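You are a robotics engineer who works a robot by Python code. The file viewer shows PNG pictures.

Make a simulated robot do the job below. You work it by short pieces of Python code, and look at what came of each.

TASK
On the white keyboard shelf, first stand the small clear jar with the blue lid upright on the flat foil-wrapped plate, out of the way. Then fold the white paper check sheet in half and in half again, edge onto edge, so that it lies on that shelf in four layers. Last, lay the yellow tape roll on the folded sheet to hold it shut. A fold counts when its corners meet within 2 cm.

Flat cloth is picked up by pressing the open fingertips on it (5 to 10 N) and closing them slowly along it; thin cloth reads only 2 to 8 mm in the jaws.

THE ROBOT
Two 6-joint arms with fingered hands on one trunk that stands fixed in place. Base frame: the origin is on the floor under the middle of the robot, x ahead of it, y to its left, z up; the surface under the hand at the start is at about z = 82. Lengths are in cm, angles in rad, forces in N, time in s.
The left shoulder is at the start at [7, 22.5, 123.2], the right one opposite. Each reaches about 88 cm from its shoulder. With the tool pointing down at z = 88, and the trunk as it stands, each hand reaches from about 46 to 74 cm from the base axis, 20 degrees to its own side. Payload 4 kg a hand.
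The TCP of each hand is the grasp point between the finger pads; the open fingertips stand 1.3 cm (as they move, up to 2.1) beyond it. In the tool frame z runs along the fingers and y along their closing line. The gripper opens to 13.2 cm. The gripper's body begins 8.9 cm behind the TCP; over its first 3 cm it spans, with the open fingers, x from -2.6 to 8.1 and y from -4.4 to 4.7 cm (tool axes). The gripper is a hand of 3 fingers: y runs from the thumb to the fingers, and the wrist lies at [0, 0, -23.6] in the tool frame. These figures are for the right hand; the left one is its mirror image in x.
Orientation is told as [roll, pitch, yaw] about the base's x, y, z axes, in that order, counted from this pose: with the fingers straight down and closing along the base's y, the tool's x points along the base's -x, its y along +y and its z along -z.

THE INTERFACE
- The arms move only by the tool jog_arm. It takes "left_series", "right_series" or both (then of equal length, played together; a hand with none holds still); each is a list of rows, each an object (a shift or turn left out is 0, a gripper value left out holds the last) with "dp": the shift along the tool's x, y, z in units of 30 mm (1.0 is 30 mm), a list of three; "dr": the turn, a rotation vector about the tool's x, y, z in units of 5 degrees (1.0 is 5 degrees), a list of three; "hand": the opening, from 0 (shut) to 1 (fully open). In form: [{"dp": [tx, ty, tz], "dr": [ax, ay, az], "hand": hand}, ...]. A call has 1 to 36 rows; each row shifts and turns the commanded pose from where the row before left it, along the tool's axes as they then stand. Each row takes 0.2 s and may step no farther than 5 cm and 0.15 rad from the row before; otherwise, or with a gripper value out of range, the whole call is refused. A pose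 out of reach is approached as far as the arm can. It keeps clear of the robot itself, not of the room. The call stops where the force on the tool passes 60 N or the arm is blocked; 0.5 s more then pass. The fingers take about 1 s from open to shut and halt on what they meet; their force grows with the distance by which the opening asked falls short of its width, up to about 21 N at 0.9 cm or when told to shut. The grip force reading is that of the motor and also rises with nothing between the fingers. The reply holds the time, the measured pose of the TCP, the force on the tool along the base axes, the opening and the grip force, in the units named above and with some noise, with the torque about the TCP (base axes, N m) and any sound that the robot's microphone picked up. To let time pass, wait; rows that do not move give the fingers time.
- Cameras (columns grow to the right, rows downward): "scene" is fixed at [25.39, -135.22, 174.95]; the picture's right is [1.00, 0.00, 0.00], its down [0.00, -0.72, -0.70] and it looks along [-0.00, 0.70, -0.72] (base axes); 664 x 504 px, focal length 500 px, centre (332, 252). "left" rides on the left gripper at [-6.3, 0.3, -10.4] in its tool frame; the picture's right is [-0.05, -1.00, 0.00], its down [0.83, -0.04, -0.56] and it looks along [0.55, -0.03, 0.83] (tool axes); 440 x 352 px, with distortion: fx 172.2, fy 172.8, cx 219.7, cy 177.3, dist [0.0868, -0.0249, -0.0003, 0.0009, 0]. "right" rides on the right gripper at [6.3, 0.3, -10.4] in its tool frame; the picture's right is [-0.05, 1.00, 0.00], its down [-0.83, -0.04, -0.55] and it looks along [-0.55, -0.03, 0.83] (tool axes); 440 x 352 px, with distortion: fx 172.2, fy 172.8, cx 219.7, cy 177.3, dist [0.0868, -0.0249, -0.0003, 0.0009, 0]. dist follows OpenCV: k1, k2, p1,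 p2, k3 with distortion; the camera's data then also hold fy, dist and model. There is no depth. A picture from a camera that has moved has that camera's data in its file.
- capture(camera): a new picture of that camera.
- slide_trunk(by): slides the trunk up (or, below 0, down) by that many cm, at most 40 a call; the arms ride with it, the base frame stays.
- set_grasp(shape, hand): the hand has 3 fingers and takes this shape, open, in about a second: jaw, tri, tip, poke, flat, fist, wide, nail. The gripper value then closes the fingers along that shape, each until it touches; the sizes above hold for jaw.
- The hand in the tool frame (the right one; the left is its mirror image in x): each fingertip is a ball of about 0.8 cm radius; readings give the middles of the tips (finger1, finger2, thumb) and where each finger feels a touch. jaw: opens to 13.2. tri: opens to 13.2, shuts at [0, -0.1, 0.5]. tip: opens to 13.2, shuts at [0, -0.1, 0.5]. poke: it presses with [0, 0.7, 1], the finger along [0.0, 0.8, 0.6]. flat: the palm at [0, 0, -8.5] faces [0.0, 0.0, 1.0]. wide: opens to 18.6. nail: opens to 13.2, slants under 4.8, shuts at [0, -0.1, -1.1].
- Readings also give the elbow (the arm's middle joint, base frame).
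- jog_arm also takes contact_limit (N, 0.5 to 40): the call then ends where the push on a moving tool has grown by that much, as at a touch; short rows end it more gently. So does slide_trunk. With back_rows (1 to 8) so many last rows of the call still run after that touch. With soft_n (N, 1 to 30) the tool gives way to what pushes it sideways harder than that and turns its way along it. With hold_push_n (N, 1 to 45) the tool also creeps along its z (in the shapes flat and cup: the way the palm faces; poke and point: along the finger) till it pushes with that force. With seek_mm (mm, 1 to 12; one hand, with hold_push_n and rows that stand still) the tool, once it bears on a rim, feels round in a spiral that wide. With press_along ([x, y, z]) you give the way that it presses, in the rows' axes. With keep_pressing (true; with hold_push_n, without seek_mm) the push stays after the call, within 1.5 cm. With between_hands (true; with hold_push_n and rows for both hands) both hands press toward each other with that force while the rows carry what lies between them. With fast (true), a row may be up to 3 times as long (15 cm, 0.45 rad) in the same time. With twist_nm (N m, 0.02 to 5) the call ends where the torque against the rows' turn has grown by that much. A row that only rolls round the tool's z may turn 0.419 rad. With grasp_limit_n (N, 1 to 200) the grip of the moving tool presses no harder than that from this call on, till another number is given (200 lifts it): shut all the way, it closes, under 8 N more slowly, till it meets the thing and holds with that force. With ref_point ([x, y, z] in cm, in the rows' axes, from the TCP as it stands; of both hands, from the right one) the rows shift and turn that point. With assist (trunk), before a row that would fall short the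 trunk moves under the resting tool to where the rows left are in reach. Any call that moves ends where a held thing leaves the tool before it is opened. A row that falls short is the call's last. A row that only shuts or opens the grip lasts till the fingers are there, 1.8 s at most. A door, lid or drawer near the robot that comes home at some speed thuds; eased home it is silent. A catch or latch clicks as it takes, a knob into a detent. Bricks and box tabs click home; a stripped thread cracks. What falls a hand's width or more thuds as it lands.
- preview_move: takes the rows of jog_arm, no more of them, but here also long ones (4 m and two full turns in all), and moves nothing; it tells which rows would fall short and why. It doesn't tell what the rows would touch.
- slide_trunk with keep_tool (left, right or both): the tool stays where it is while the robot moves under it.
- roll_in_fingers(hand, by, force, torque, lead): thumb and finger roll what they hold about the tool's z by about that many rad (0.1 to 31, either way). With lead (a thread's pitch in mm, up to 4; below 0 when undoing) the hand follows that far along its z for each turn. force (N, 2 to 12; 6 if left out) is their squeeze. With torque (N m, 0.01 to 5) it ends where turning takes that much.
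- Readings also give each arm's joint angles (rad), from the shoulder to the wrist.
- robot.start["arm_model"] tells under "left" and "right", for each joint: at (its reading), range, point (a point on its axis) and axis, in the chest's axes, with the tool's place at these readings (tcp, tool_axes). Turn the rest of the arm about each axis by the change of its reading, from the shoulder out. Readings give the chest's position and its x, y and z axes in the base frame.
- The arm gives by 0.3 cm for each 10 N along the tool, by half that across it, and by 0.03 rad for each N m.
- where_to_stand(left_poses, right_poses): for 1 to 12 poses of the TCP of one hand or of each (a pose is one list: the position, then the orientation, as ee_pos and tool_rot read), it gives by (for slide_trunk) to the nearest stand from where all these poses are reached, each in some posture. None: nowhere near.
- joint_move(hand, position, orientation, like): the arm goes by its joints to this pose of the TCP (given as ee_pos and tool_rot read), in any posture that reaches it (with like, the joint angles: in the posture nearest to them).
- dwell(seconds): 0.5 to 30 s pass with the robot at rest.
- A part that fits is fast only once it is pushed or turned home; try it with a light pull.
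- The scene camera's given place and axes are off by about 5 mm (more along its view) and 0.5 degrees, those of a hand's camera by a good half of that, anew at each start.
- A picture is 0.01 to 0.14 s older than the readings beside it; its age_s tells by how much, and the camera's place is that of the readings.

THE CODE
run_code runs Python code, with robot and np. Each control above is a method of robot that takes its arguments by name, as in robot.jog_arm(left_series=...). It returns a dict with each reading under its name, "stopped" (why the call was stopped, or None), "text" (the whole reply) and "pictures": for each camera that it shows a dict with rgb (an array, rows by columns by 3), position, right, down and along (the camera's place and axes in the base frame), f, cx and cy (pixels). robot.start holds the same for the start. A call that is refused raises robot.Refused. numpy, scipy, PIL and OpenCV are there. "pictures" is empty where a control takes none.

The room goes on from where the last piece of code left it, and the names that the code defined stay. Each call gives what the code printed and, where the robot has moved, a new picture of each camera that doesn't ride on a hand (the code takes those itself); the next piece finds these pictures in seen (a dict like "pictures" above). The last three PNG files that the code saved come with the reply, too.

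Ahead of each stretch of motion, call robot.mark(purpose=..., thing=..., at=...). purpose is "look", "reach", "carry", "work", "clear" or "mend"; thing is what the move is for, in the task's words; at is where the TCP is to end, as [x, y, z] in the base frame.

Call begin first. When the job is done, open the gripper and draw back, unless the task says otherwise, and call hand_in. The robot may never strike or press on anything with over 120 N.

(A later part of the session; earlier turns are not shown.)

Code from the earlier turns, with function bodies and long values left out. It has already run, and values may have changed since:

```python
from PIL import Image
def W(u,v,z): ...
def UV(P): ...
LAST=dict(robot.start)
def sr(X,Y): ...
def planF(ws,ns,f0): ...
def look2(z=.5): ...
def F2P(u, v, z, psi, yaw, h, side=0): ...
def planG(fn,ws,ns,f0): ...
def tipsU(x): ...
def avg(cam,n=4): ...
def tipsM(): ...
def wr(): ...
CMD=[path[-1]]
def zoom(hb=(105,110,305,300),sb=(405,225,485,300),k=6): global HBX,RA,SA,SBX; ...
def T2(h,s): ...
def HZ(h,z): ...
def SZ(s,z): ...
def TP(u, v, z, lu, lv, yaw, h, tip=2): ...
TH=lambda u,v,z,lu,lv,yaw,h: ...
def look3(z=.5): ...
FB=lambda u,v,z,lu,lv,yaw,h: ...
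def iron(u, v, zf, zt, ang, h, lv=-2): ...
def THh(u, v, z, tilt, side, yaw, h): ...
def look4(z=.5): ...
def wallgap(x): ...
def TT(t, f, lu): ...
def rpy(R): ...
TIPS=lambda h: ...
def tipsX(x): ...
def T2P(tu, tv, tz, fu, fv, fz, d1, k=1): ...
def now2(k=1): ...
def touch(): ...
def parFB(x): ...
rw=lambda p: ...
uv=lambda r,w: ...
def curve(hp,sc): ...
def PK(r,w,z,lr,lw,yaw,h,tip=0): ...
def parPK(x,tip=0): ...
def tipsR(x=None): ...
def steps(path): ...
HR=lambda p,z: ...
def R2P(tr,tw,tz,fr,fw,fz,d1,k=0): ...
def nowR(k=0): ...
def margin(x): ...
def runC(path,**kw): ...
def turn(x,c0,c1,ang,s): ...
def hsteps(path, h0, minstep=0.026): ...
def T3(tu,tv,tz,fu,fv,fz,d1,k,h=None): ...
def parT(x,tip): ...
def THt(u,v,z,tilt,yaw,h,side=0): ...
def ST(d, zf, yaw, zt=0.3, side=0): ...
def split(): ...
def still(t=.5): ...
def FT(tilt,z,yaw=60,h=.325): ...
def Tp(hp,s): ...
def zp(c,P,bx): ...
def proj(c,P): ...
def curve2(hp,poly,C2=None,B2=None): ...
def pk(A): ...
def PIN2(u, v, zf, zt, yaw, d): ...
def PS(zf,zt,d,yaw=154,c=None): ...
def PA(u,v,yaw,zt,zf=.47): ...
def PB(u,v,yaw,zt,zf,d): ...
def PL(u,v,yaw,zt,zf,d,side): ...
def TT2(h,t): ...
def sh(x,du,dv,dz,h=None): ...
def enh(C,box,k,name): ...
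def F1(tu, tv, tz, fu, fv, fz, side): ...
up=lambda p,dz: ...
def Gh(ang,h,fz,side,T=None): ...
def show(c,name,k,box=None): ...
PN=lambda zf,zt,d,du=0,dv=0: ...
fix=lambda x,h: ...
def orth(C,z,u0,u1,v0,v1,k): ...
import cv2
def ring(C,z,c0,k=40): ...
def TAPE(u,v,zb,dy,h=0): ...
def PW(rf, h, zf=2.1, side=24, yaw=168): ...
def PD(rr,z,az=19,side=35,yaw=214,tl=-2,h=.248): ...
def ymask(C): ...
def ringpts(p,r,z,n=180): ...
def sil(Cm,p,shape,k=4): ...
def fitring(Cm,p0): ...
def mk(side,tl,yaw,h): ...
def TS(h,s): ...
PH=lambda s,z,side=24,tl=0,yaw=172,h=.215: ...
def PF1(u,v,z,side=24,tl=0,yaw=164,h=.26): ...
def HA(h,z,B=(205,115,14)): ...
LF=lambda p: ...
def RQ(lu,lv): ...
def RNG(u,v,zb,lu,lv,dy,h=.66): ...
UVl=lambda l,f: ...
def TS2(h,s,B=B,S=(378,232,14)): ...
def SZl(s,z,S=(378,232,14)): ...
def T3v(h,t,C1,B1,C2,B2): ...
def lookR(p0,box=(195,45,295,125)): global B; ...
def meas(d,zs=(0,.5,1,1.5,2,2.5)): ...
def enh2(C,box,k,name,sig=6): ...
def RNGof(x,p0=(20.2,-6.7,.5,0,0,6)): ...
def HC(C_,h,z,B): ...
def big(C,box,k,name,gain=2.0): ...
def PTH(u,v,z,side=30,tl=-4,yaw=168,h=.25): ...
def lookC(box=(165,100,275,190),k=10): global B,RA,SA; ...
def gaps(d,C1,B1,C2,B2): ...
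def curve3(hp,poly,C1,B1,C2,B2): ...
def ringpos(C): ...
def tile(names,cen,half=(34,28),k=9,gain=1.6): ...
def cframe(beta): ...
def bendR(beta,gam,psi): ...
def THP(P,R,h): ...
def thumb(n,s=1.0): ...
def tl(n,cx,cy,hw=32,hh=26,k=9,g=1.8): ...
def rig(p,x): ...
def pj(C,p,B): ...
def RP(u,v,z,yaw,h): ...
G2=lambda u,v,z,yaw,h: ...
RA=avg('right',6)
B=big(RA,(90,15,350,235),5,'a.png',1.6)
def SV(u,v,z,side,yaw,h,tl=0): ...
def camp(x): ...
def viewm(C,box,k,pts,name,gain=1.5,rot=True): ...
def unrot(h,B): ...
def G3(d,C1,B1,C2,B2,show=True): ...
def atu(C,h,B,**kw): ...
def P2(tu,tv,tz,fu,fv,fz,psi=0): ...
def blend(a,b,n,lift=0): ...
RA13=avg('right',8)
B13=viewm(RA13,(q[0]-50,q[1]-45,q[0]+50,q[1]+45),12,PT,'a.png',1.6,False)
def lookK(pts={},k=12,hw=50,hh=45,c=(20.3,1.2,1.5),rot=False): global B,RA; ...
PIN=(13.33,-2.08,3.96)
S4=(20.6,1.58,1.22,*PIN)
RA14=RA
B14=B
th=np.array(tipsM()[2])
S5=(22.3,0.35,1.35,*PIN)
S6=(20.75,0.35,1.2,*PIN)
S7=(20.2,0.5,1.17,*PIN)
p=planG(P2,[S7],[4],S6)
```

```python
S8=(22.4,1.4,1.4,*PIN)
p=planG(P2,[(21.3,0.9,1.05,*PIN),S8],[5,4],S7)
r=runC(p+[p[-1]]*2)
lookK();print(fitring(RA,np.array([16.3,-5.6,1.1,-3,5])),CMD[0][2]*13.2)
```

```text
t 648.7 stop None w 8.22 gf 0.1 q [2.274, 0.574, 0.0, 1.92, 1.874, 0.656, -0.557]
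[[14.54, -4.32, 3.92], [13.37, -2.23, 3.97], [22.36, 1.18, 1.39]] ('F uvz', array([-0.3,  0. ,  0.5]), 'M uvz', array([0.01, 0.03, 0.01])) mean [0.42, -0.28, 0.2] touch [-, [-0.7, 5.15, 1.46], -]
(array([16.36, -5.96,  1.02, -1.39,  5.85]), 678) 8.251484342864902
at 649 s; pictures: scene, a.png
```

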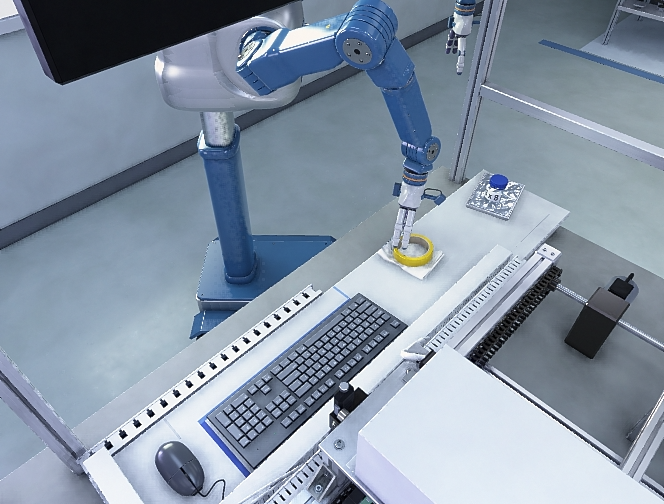

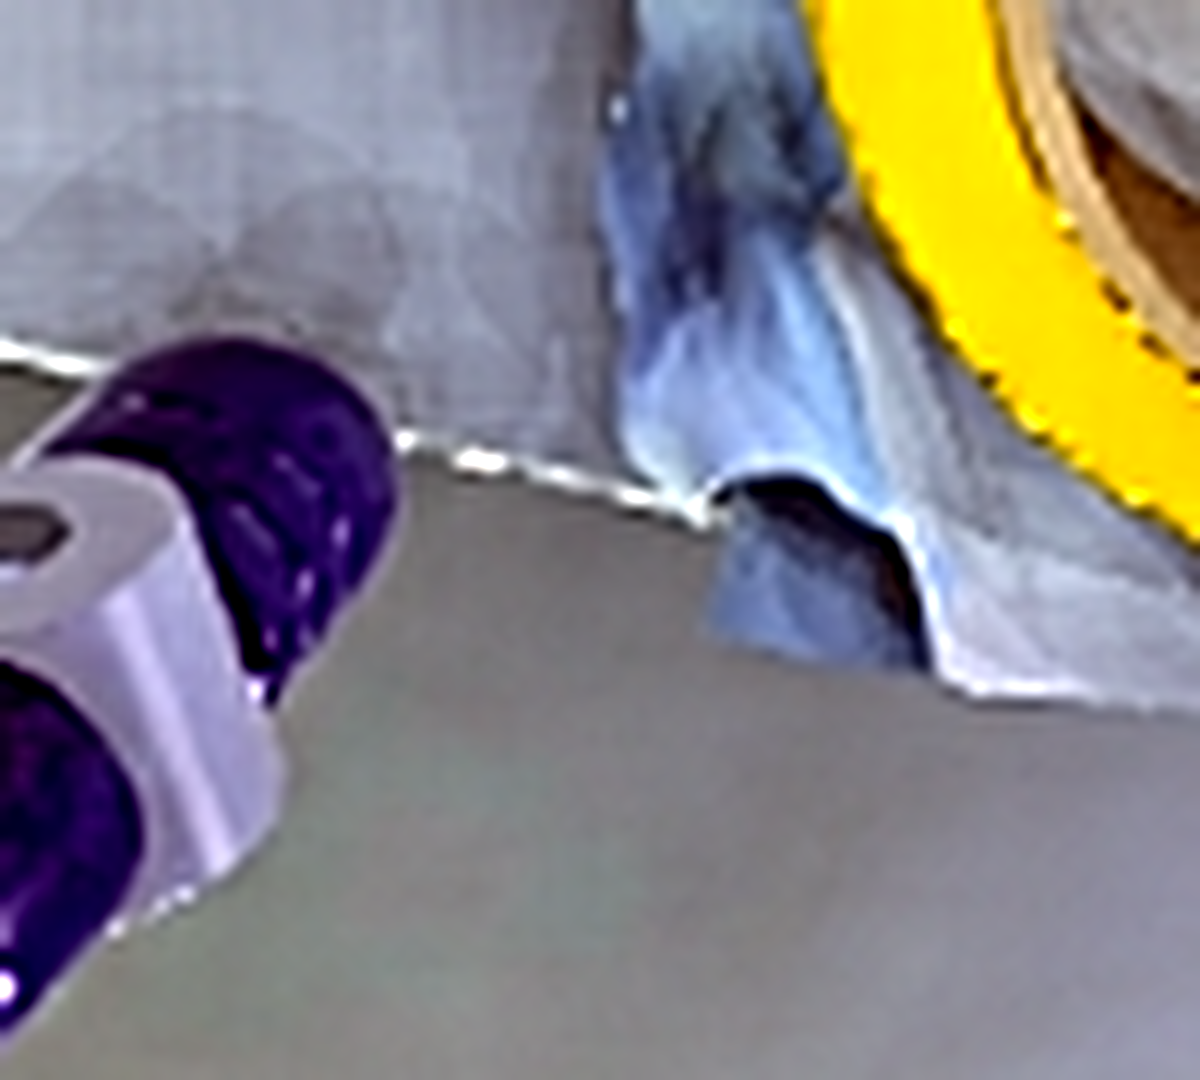

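```python
RA15=RA;B15=B
for n,h,zs in (('A',(705,635),(.2,.45,.7)),('Dp',(705,527),(1.3,1.6)),('Da',(955,690),(2.1,2.4)),('Hf',(830,668),(.7,1.0)),('th',(268,470),(1.39,))): print(n,[(z,HC(RA,h,z,B[:3])) for z in zs])
print(HC(RA13,(530,605),.55,B13[:3]),HC(RA13,(487,505),1.45,B13[:3]),HC(RA13,(750,695),2.3,B13[:3]))
Image.fromarray(cv2.resize(RA['m'].astype(np.uint8),None,fx=2.5,fy=2.5,interpolation=cv2.INTER_LANCZOS4)).save('b.png')
```

```text
A [(0.2, [19.12, 2.51]), (0.45, [19.2, 2.35]), (0.7, [19.27, 2.19])]
Dp [(1.3, [19.74, 0.94]), (1.6, [19.82, 0.77])]
Da [(2.1, [17.89, 1.31]), (2.4, [18.03, 1.12])]
Hf [(0.7, [18.27, 2.25]), (1.0, [18.39, 2.06])]
th [(1.39, [22.44, 1.19])]
[20.43, 2.3] [21.17, 1.12] [19.34, 1.55]
at 649 s; pictures: b.png
```

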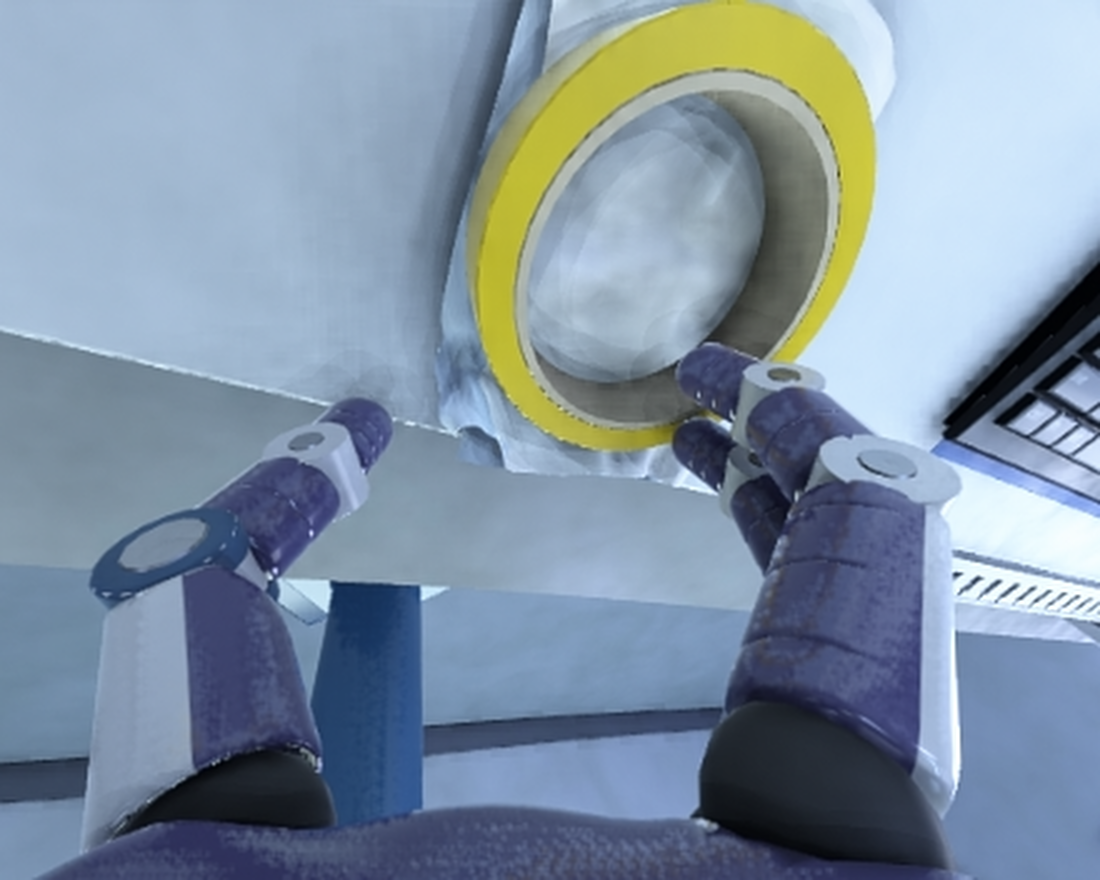

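```python
PIN2=(13.3,-2.4,3.93)
S9=(19.15,3.05,-.6,*PIN2)
p=planG(P2,[(22.0,2.7,1.2,13.32,-2.2,4.4),(20.4,3.9,-.1,13.3,-2.4,4.35),(19.4,3.7,-.6,*PIN2),S9],[3,4,3,3],S8)
print(margin(p[-1]),steps(p))
r=runC(p+[p[-1]]*2)
lookK(c=(19.0,1.6,1.2));print(fitring(RA,np.array([16.3,-5.6,1.1,-3,5])),CMD[0][2]*13.2)
```

```text
(0.45, 1.42) 0.071
t 652.4 stop None w 7.41 gf 0.1 q [2.173, 0.38, 0.0, 2.063, 1.401, 0.719, -0.284]
[[15.19, -4.26, 3.73], [13.35, -2.65, 3.84], [19.18, 2.76, -0.77]] ('F uvz', array([1.3, 0.1, 1. ]), 'M uvz', array([-0.03, -0.  , -0.01])) mean [0.05, -0.18, 0.26] touch [-, [-0.73, 4.62, 1.37], -]
(array([16.5 , -5.95,  1.17, -2.47,  2.81]), 566) 7.38755181154628
at 652 s; pictures: scene, a.png
```

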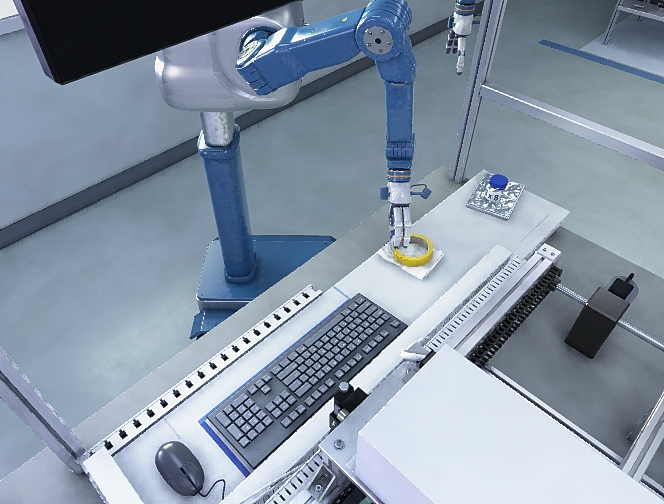

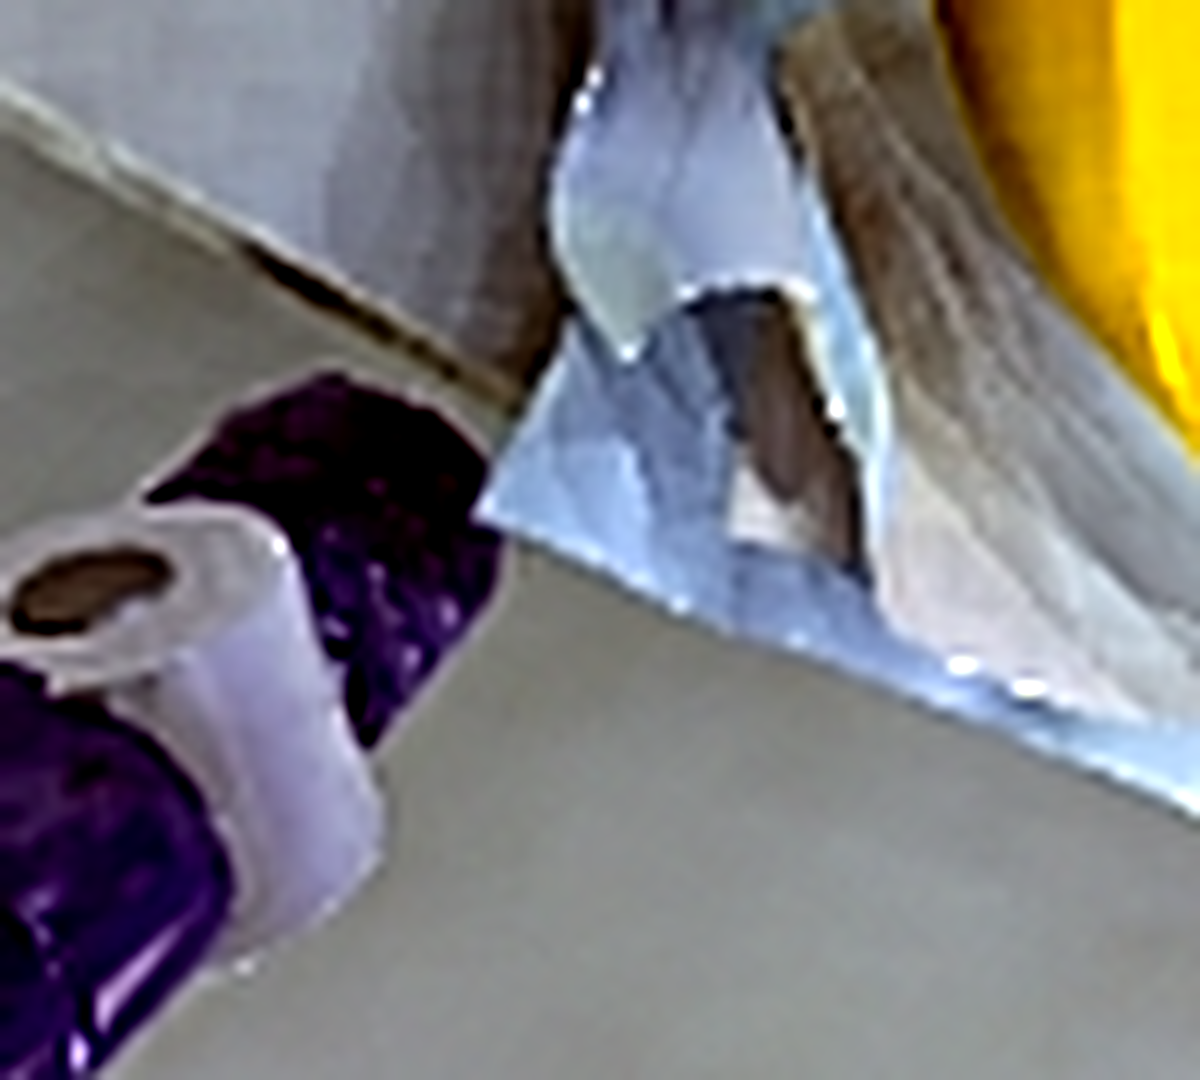

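```python
RA16=RA;B16=B
print(UV(np.array(RA16['position']))-[0,0,82.15],UV(np.array(RA15['position']))-[0,0,82.15])
P7=G3({'A':((480,517),(705,635)),'Dp':((628,358),(705,527)),'Da':((895,635),(955,690)),'D':((890,440),(955,575))},RA16,B16,RA15,B15)
for z in (.7,.9,1.1,1.3): print(z,HC(RA16,(730,532),z,B16[:3]))
print(pj(RA16,tipsM()[2],B16[:3]))
```

```text
[25.25 -1.35 11.28] [23.2  -6.1  13.49]
A [19.44, 1.97, 0.87] 0.13
Dp [19.99, 0.52, 1.94] 0.08
Da [18.24, 0.84, 2.76] 0.05
D [18.53, 0.13, 2.28] 0.22
A Dp 3D 1.88  2D 1.55
A Da 3D 2.51  2D 1.65
A D 3D 2.49  2D 2.05
Dp Da 3D 1.96  2D 1.78
Dp D 3D 1.55  2D 1.51
Da D 3D 0.90  2D 0.77
0.7 [18.12, 1.29]
0.9 [18.26, 1.24]
1.1 [18.39, 1.19]
1.3 [18.53, 1.14]
[376.71 527.48]
at 652 s; pictures: none, as the robot has not moved
```

```python
PIN3=(13.3,-2.4,3.75)
S10=(19.3,2.42,1.45,*PIN3)
p=planG(P2,[(19.25,2.78,-.1,*PIN3),(19.3,2.62,.7,*PIN3),S10],[3,4,4],S9)
r=runC(p+[p[-1]]*2)
lookK(c=(19.0,1.6,1.6));print(fitring(RA,np.array([16.3,-5.6,1.1,-3,5])),CMD[0][2]*13.2)
```

```text
t 655.1 stop None w 6.31 gf 0.0 q [2.311, 0.658, 0.0, 2.04, 1.531, 0.686, -0.606]
[[15.1, -4.27, 3.64], [13.31, -2.71, 3.71], [19.42, 2.22, 1.43]] ('F uvz', array([0.3, 0.3, 1.9]), 'M uvz', array([-0.06,  0.06,  0.  ])) mean [-0.18, -0.18, 2.35] touch [-, [-0.73, 4.15, 1.4], -]
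(array([16.58, -5.94,  1.16, -5.78,  8.65]), 597) 6.21876564712676
at 655 s; pictures: scene, a.png
```

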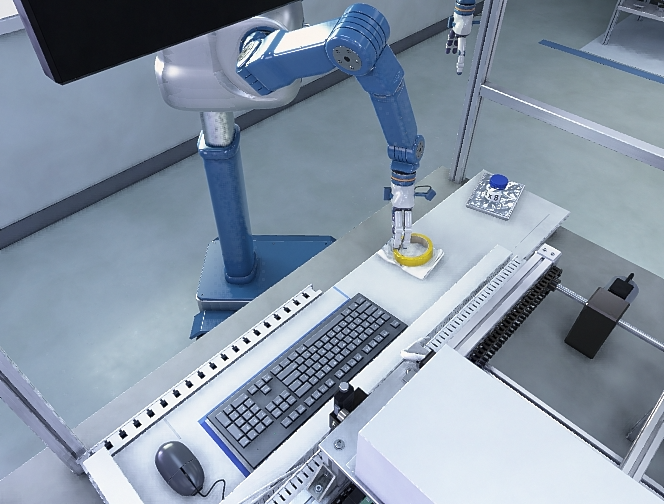

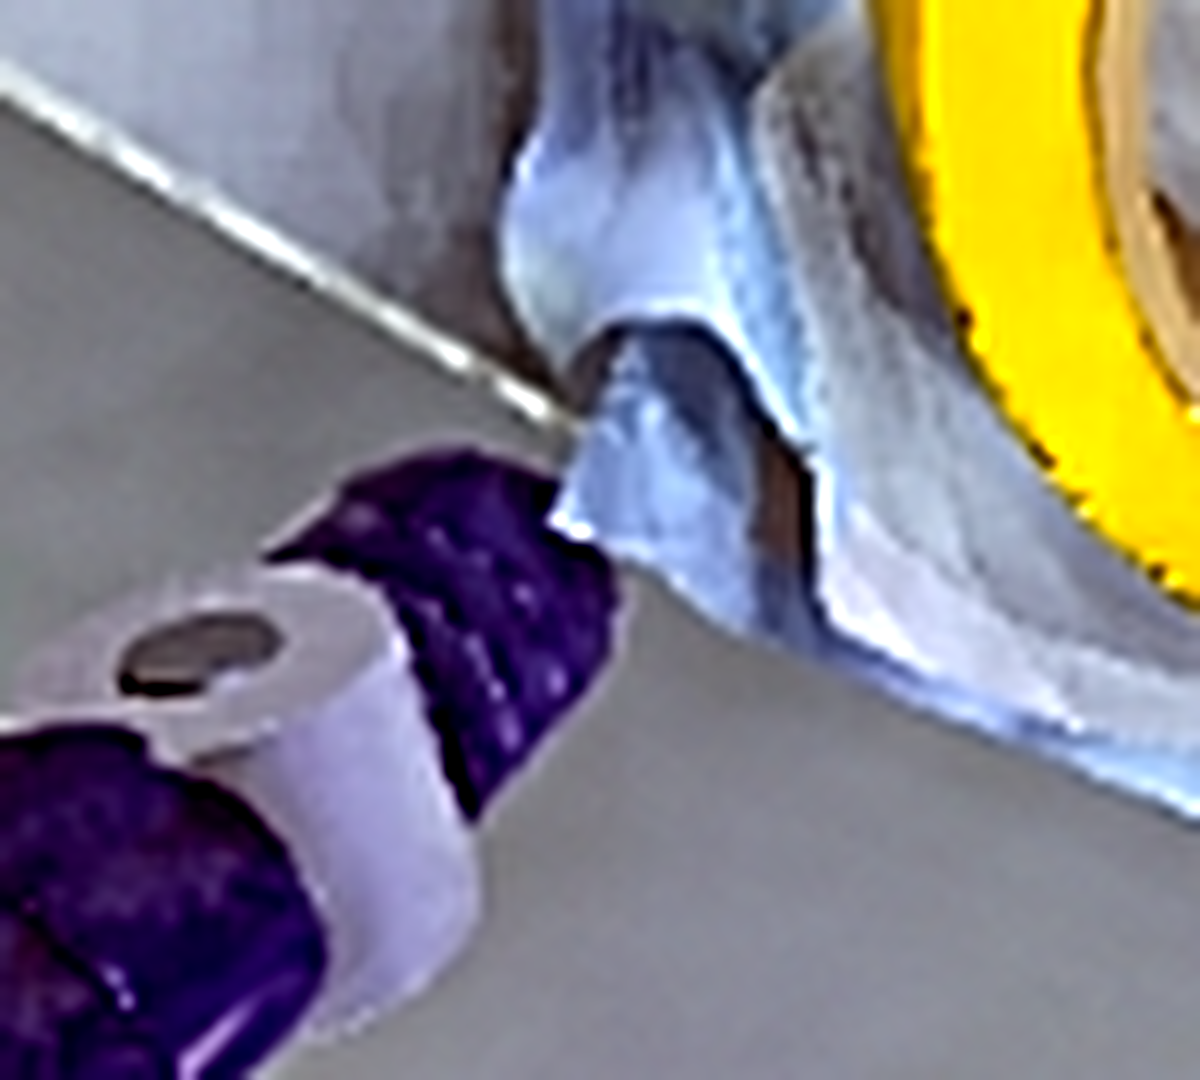

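```python
def onball(C,h,B,c,r=.85):
    a=np.r_[HC(C,h,0,B[:3]),0];o=UV(np.array(C['position']))-[0,0,82.15];d=(a-o)/np.linalg.norm(a-o);t=(np.array(c)-o)@d;m=np.linalg.norm(o+t*d-c)
    return (o+(t-np.sqrt(max(r*r-m*m,0)))*d).round(2),round(m,2)
th=np.array(tipsM()[2]);print(pj(RA,th,B[:3]),onball(RA,(550,525),B,th))
for n,h,zs in (('Hf',(640,570),(1.5,1.8)),('P2',(740,635),(1.1,1.4)),('Hr',(625,345),(.7,1.0,1.3)),('Da',(835,630),(2.2,2.6)),('D',(845,520),(2.2,2.6)),('Dp',(562,378),(1.5,1.9))): print(n,[(z,HC(RA,h,z,B[:3])) for z in zs])
```

```text
[495.13 577.56] (array([19.53,  1.52,  1.91]), np.float64(0.46))
Hf [(1.5, [18.77, 1.67]), (1.8, [18.89, 1.53])]
P2 [(1.1, [17.77, 1.89]), (1.4, [17.91, 1.76])]
Hr [(0.7, [19.46, 0.73]), (1.0, [19.56, 0.63]), (1.3, [19.66, 0.53])]
Da [(2.2, [17.83, 1.06]), (2.6, [18.04, 0.89])]
D [(2.2, [18.27, 0.41]), (2.6, [18.46, 0.27])]
Dp [(1.5, [19.88, 0.85]), (1.9, [20.01, 0.7])]
at 655 s; pictures: none, as the robot has not moved
```

```python
PIN4=(13.3,-2.4,3.88)
S11=(19.05,1.65,2.2,*PIN4)
p=planG(P2,[(19.25,2.05,1.95,*PIN4),S11],[4,4],S10)
r=runC(p+[p[-1]]*2)
lookK(c=(19.0,1.3,1.8));print(fitring(RA,np.array([16.3,-5.6,1.1,-3,5])),CMD[0][2]*13.2)
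```

```text
t 657.4 stop None w 5.42 gf 0.1 q [2.354, 0.742, 0.0, 2.018, 1.599, 0.705, -0.702]
[[14.93, -4.21, 3.72], [13.24, -2.53, 3.86], [18.97, 1.54, 2.03]] ('F uvz', array([0.6, 0.3, 0.9]), 'M uvz', array([-0.04,  0.03,  0.02])) mean [-0.54, 0.3, 1.07] touch [-, [-0.75, 3.52, 1.32], -]
(array([16.42, -5.94,  1.08, -4.82,  7.17]), 614) 5.406640162096014
at 657 s; pictures: scene, a.png
```

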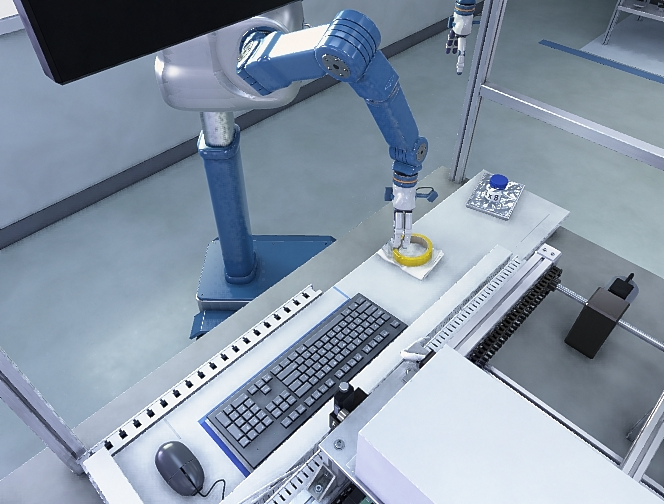

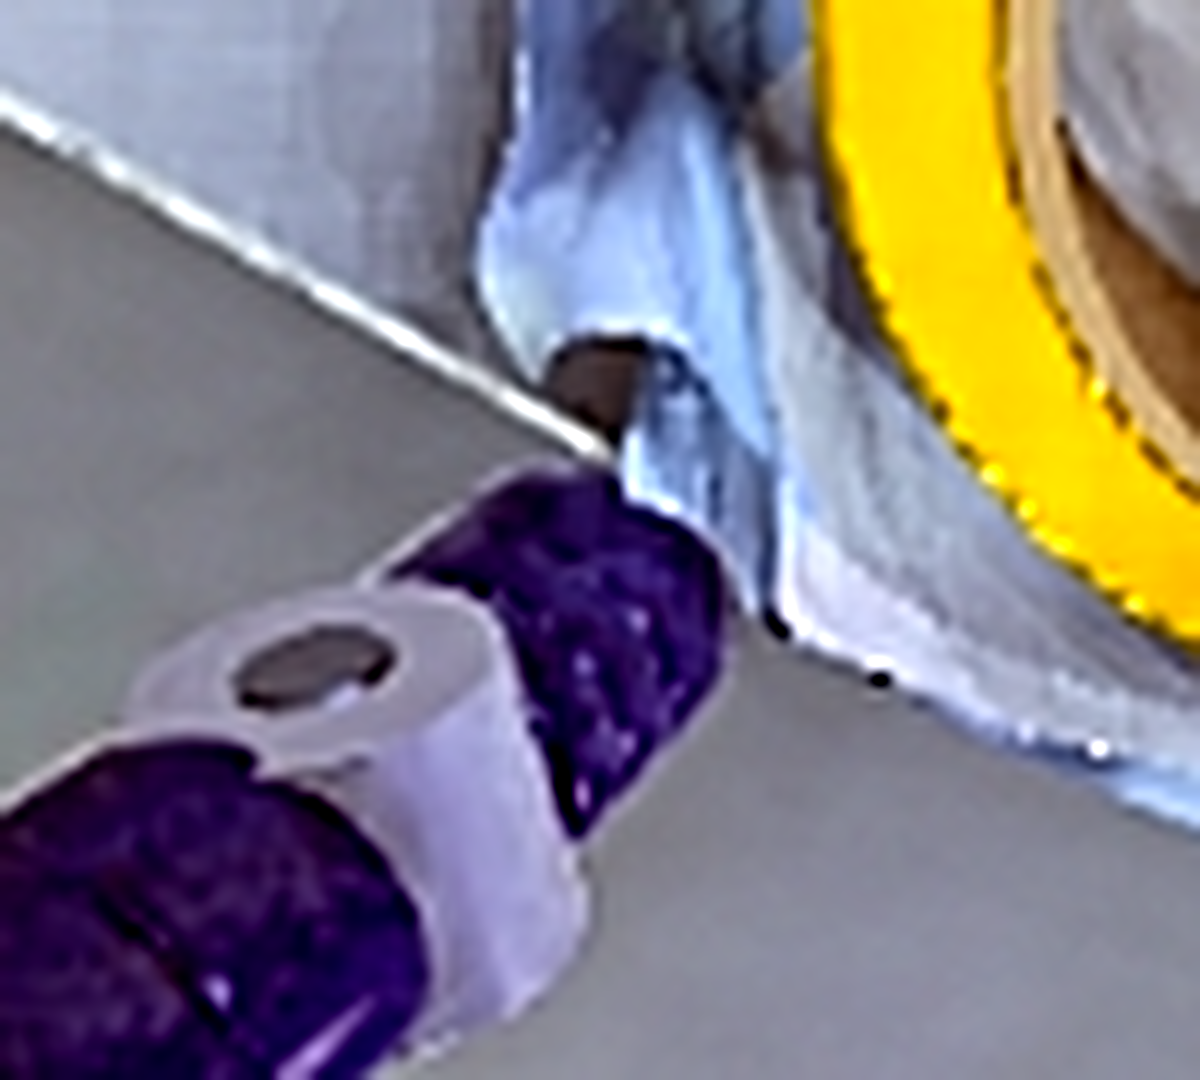

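```python
th=np.array(tipsM()[2]);print(pj(RA,th,B[:3]),onball(RA,(625,497),B,th))
for n,h,zs in (('Hf',(700,530),(1.5,1.9)),('P2',(760,620),(1.3,1.7)),('Hr',(645,355),(.7,1.0,1.3)),('Da',(795,620),(2.4,2.8)),('D',(800,500),(2.4,2.8)),('Dp',(538,388),(1.7,2.1)),('pk',(640,335),(2.3,2.7))): print(n,[(z,HC(RA,h,z,B[:3])) for z in zs])
```

```text
[596.73 603.76] (array([19.26,  0.75,  2.14]), np.float64(0.69))
Hf [(1.5, [18.57, 0.99]), (1.9, [18.7, 0.81])]
P2 [(1.3, [17.79, 1.45]), (1.7, [17.94, 1.25])]
Hr [(0.7, [19.3, 0.46]), (1.0, [19.38, 0.34]), (1.3, [19.46, 0.22])]
Da [(2.4, [18.04, 0.8]), (2.8, [18.2, 0.61])]
D [(2.4, [18.5, 0.08]), (2.8, [18.64, -0.08])]
Dp [(1.7, [19.94, 0.61]), (2.1, [20.02, 0.44])]
pk [(2.3, [19.8, -0.25]), (2.7, [19.89, -0.4])]
at 657 s; pictures: none, as the robot has not moved
```

```python
S12=(19.1,0.95,2.35,*PIN4)
p=planG(P2,[(19.5,1.68,2.22,*PIN4),S12],[3,5],S11)
r=runC(p+[p[-1]]*2)
lookK(c=(19.0,.8,2.0));print(fitring(RA,np.array([16.3,-5.6,1.1,-3,5])),CMD[0][2]*13.2)
```

```text
t 659.7 stop None w 5.08 gf 0.0 q [2.349, 0.735, 0.0, 1.983, 1.681, 0.707, -0.702]
[[14.88, -4.22, 3.8], [13.34, -2.38, 3.9], [19.02, 0.98, 2.33]] ('F uvz', array([ 0.4, -0.4,  1. ]), 'M uvz', array([-0.02,  0.04, -0.01])) mean [-0.23, 0.33, 0.79] touch [-, [-0.69, 3.35, 1.39], -]
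(array([16.37, -5.85,  1.05, -4.63,  6.85]), 658) 5.040547315121753
at 660 s; pictures: scene, a.png
```

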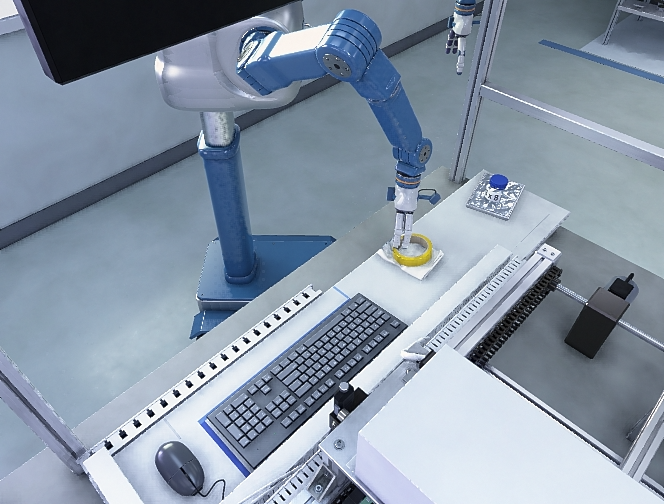

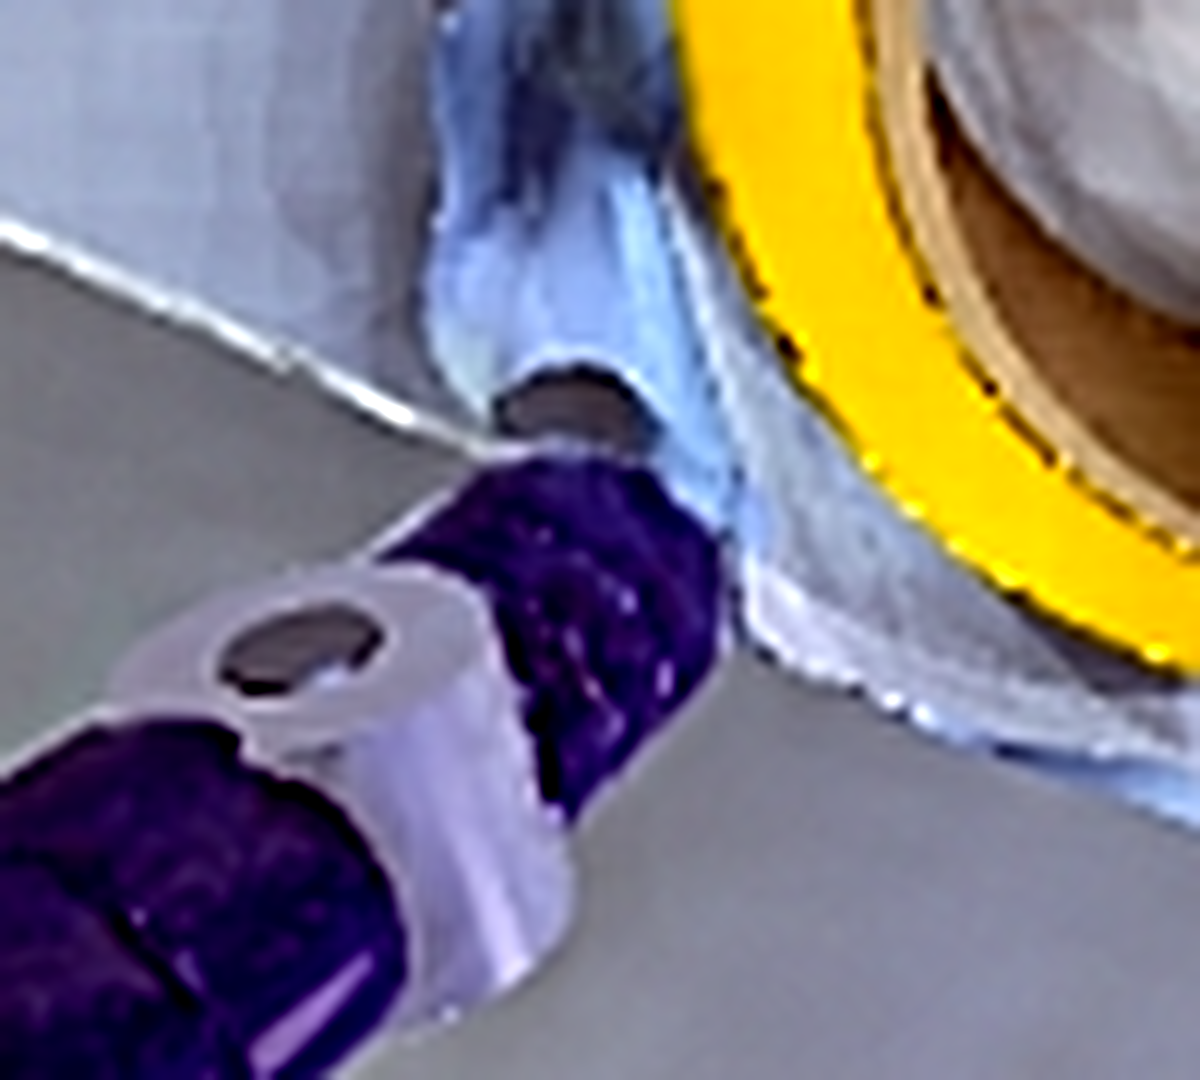

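```python
S13=(20.4,3.7,1.2,13.3,-2.4,4.55)
p=planG(P2,[(19.6,2.1,2.35,*PIN4),(20.2,3.2,1.9,13.3,-2.4,4.15),S13],[4,4,3],S12)
r=runC(p+[p[-1]]*2)
lookK(c=(19.0,1.2,1.8));print(fitring(RA,np.array([16.3,-5.6,1.1,0,0])),CMD[0][2]*13.2)
```

```text
t 662.8 stop None w 7.97 gf 0.0 q [2.292, 0.564, 0.0, 2.07, 1.503, 0.675, -0.49]
[[15.17, -4.07, 4.31], [13.46, -2.44, 4.41], [20.58, 3.53, 1.04]] ('F uvz', array([ 0.4, -0.9,  0. ]), 'M uvz', array([-0.01, -0.  , -0.02])) mean [0.29, -0.16, 0.11] touch None
(array([16.27, -6.04,  0.94, -0.07,  2.65]), 508) 8.146311367476695
at 663 s; pictures: scene, a.png
```

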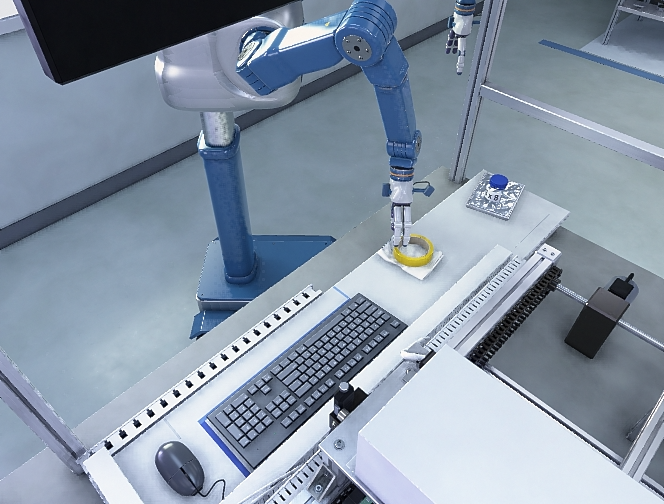

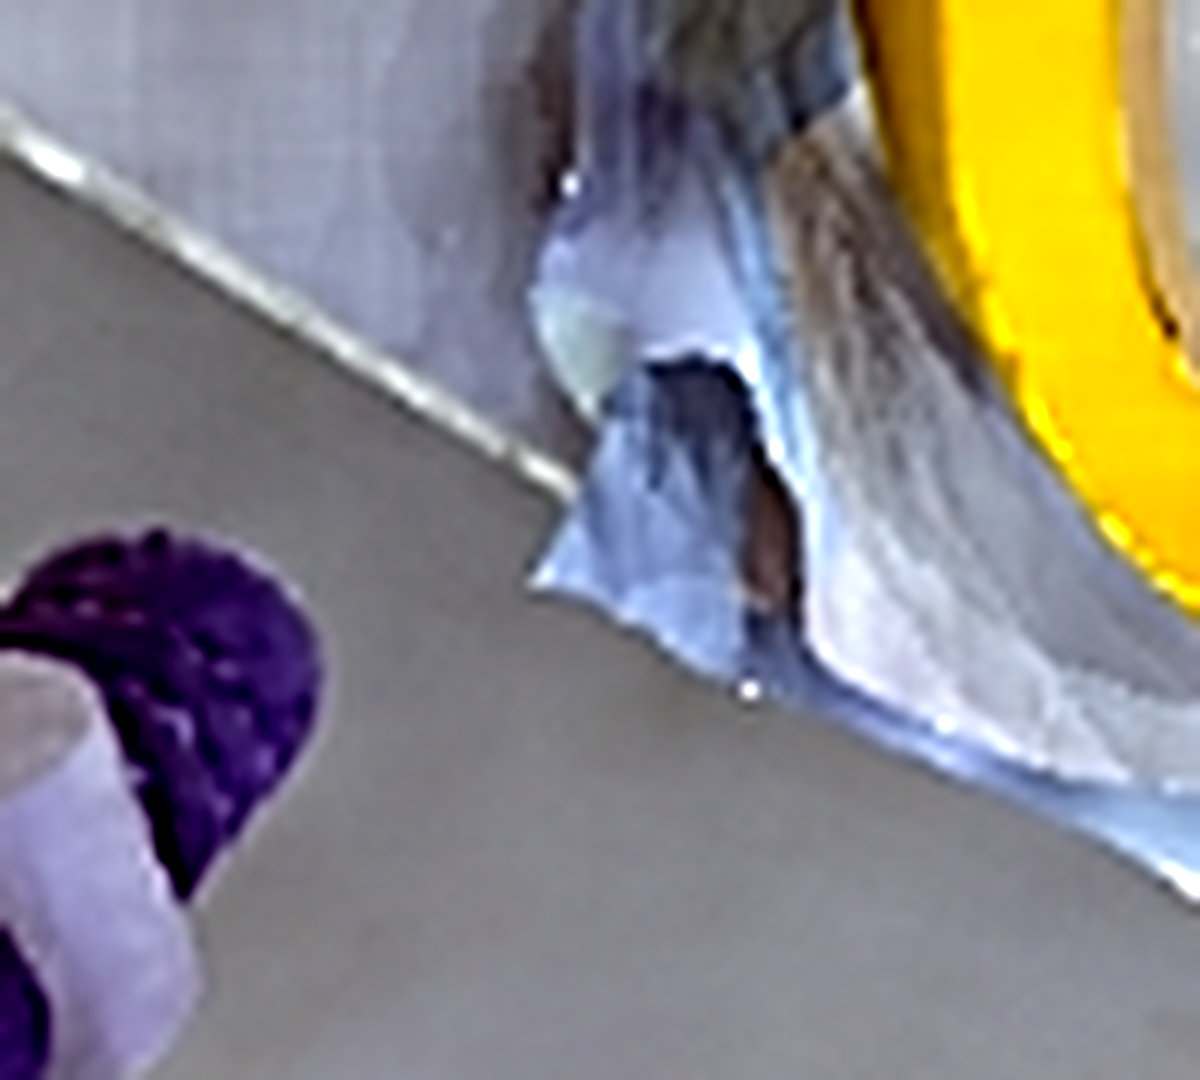

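```python
RA17=RA;B17=B
robot.mark(purpose="look",thing="corners of the folded check sheet",at=[float(x) for x in W(14.9,-1.7,82.15+5.75)])
xs=SV(14.9,-1.7,5.8,69,208,.35)
xu=sh(CMD[0],.2,.3,2.3)
p=blend(CMD[0],xu,3)+blend(xu,xs,16,1.6)
print([tipsX(x)[:,2].round(1).tolist() for x in p]);print([camp(x)[2] for x in p],steps(p))
r=runC(p+[p[-1]])
RA18=avg('right',12)
q=np.ravel(proj(RA18,W(19.1,.9,82.15+1.6))).astype(int);print(q)
B18=viewm(RA18,(q[0]-70,max(q[1]-55,0),q[0]+80,q[1]+45),11,{},'a.png',1.3)
```

```text
[[5.1, 5.2, 1.9], [6.1, 6.2, 2.8], [6.7, 6.8, 3.5], [6.9, 7.1, 3.7], [7.2, 7.5, 3.9], [7.4, 7.9, 4.1], [7.6, 8.3, 4.4], [7.7, 8.6, 4.7], [7.8, 8.9, 5.1], [7.7, 9.0, 5.3], [7.6, 9.1, 5.6], [7.3, 9.0, 5.7], [6.9, 8.7, 5.8], [6.5, 8.4, 5.9], [6.0, 8.1, 5.9], [5.6, 7.7, 5.8], [5.1, 7.3, 5.8], [4.8, 7.0, 5.7], [4.5, 6.8, 5.6]]
[np.float64(13.6), np.float64(14.5), np.float64(15.2), np.float64(15.1), np.float64(14.8), np.float64(14.5), np.float64(14.1), np.float64(13.5), np.float64(12.9), np.float64(12.0), np.float64(11.1), np.float64(10.1), np.float64(9.0), np.float64(7.8), np.float64(6.8), np.float64(5.8), np.float64(4.9), np.float64(4.2), np.float64(3.6)] 0.117
t 667.1 stop None w 4.67 gf 0.0 q [1.868, 0.03, 0.0, 1.71, 1.881, 1.251, -1.7]
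[[16.28, -4.55, 4.52], [15.52, -5.05, 6.83], [12.96, 0.9, 5.67]] ('F uvz', array([-0.6, -0.1, -0.7]), 'M uvz', array([-0.02,  0.01,  0.02])) mean None touch None
[187  89]
at 667 s; pictures: scene, a.png
```

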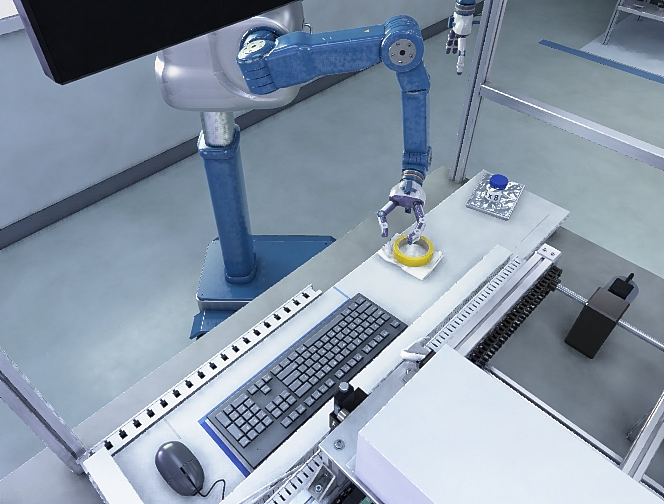

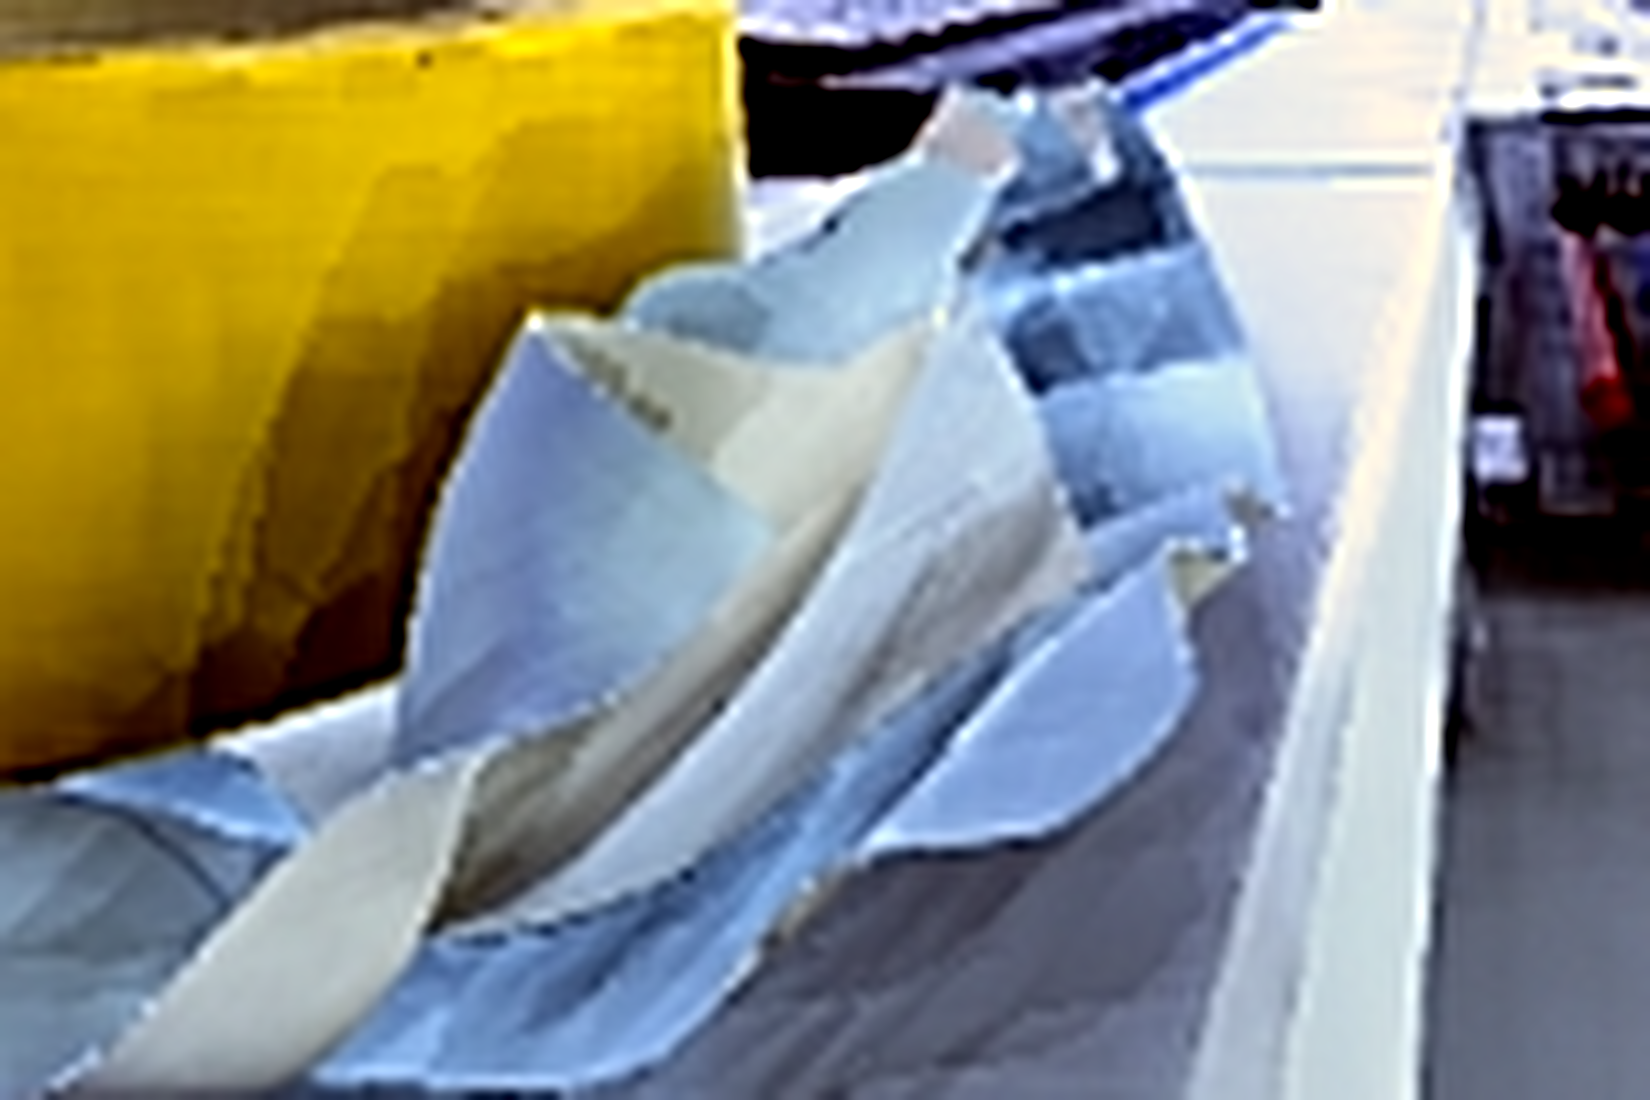

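```python
P8=G3({'A':((1197,675),(530,582)),'Ap':((1088,565),(745,607)),'Dp':((772,525),(598,420)),'Da':((920,155),(825,660)),'D':((680,270),(830,510)),'pk':((535,318),(690,355))},RA18,B18,RA17,B17)
B17b=viewm(RA17,(B17[0]+40,B17[1]+22,B17[0]+90,B17[1]+64),26,{k:v for k,v in P8.items()},'a.png',2.5,False)
print(UV(np.array(RA17['position']))-[0,0,82.15],UV(np.array(RA18['position']))-[0,0,82.15])
```

```text
A [18.98, 1.88, 1.09] 0.01
Ap [17.62, 1.29, 0.98] 0.01
Dp [19.47, 0.65, 1.53] 0.02
Da [17.79, 0.85, 2.51] 0.01
D [18.31, 0.03, 2.17] 0.11
pk [19.55, -0.15, 2.15] 0.01
A Ap 3D 1.49  2D 1.48
A Dp 3D 1.40  2D 1.32
A Da 3D 2.12  2D 1.57
A D 3D 2.24  2D 1.97
Ap Dp 3D 2.03  2D 1.96
Ap Da 3D 1.60  2D 0.47
Ap D 3D 1.87  2D 1.44
Dp Da 3D 1.96  2D 1.69
Dp D 3D 1.46  2D 1.32
Da D 3D 1.03  2D 0.97
[24.28 -2.39 13.22] [26.1   3.14  3.4 ]
at 667 s; pictures: a.png
```

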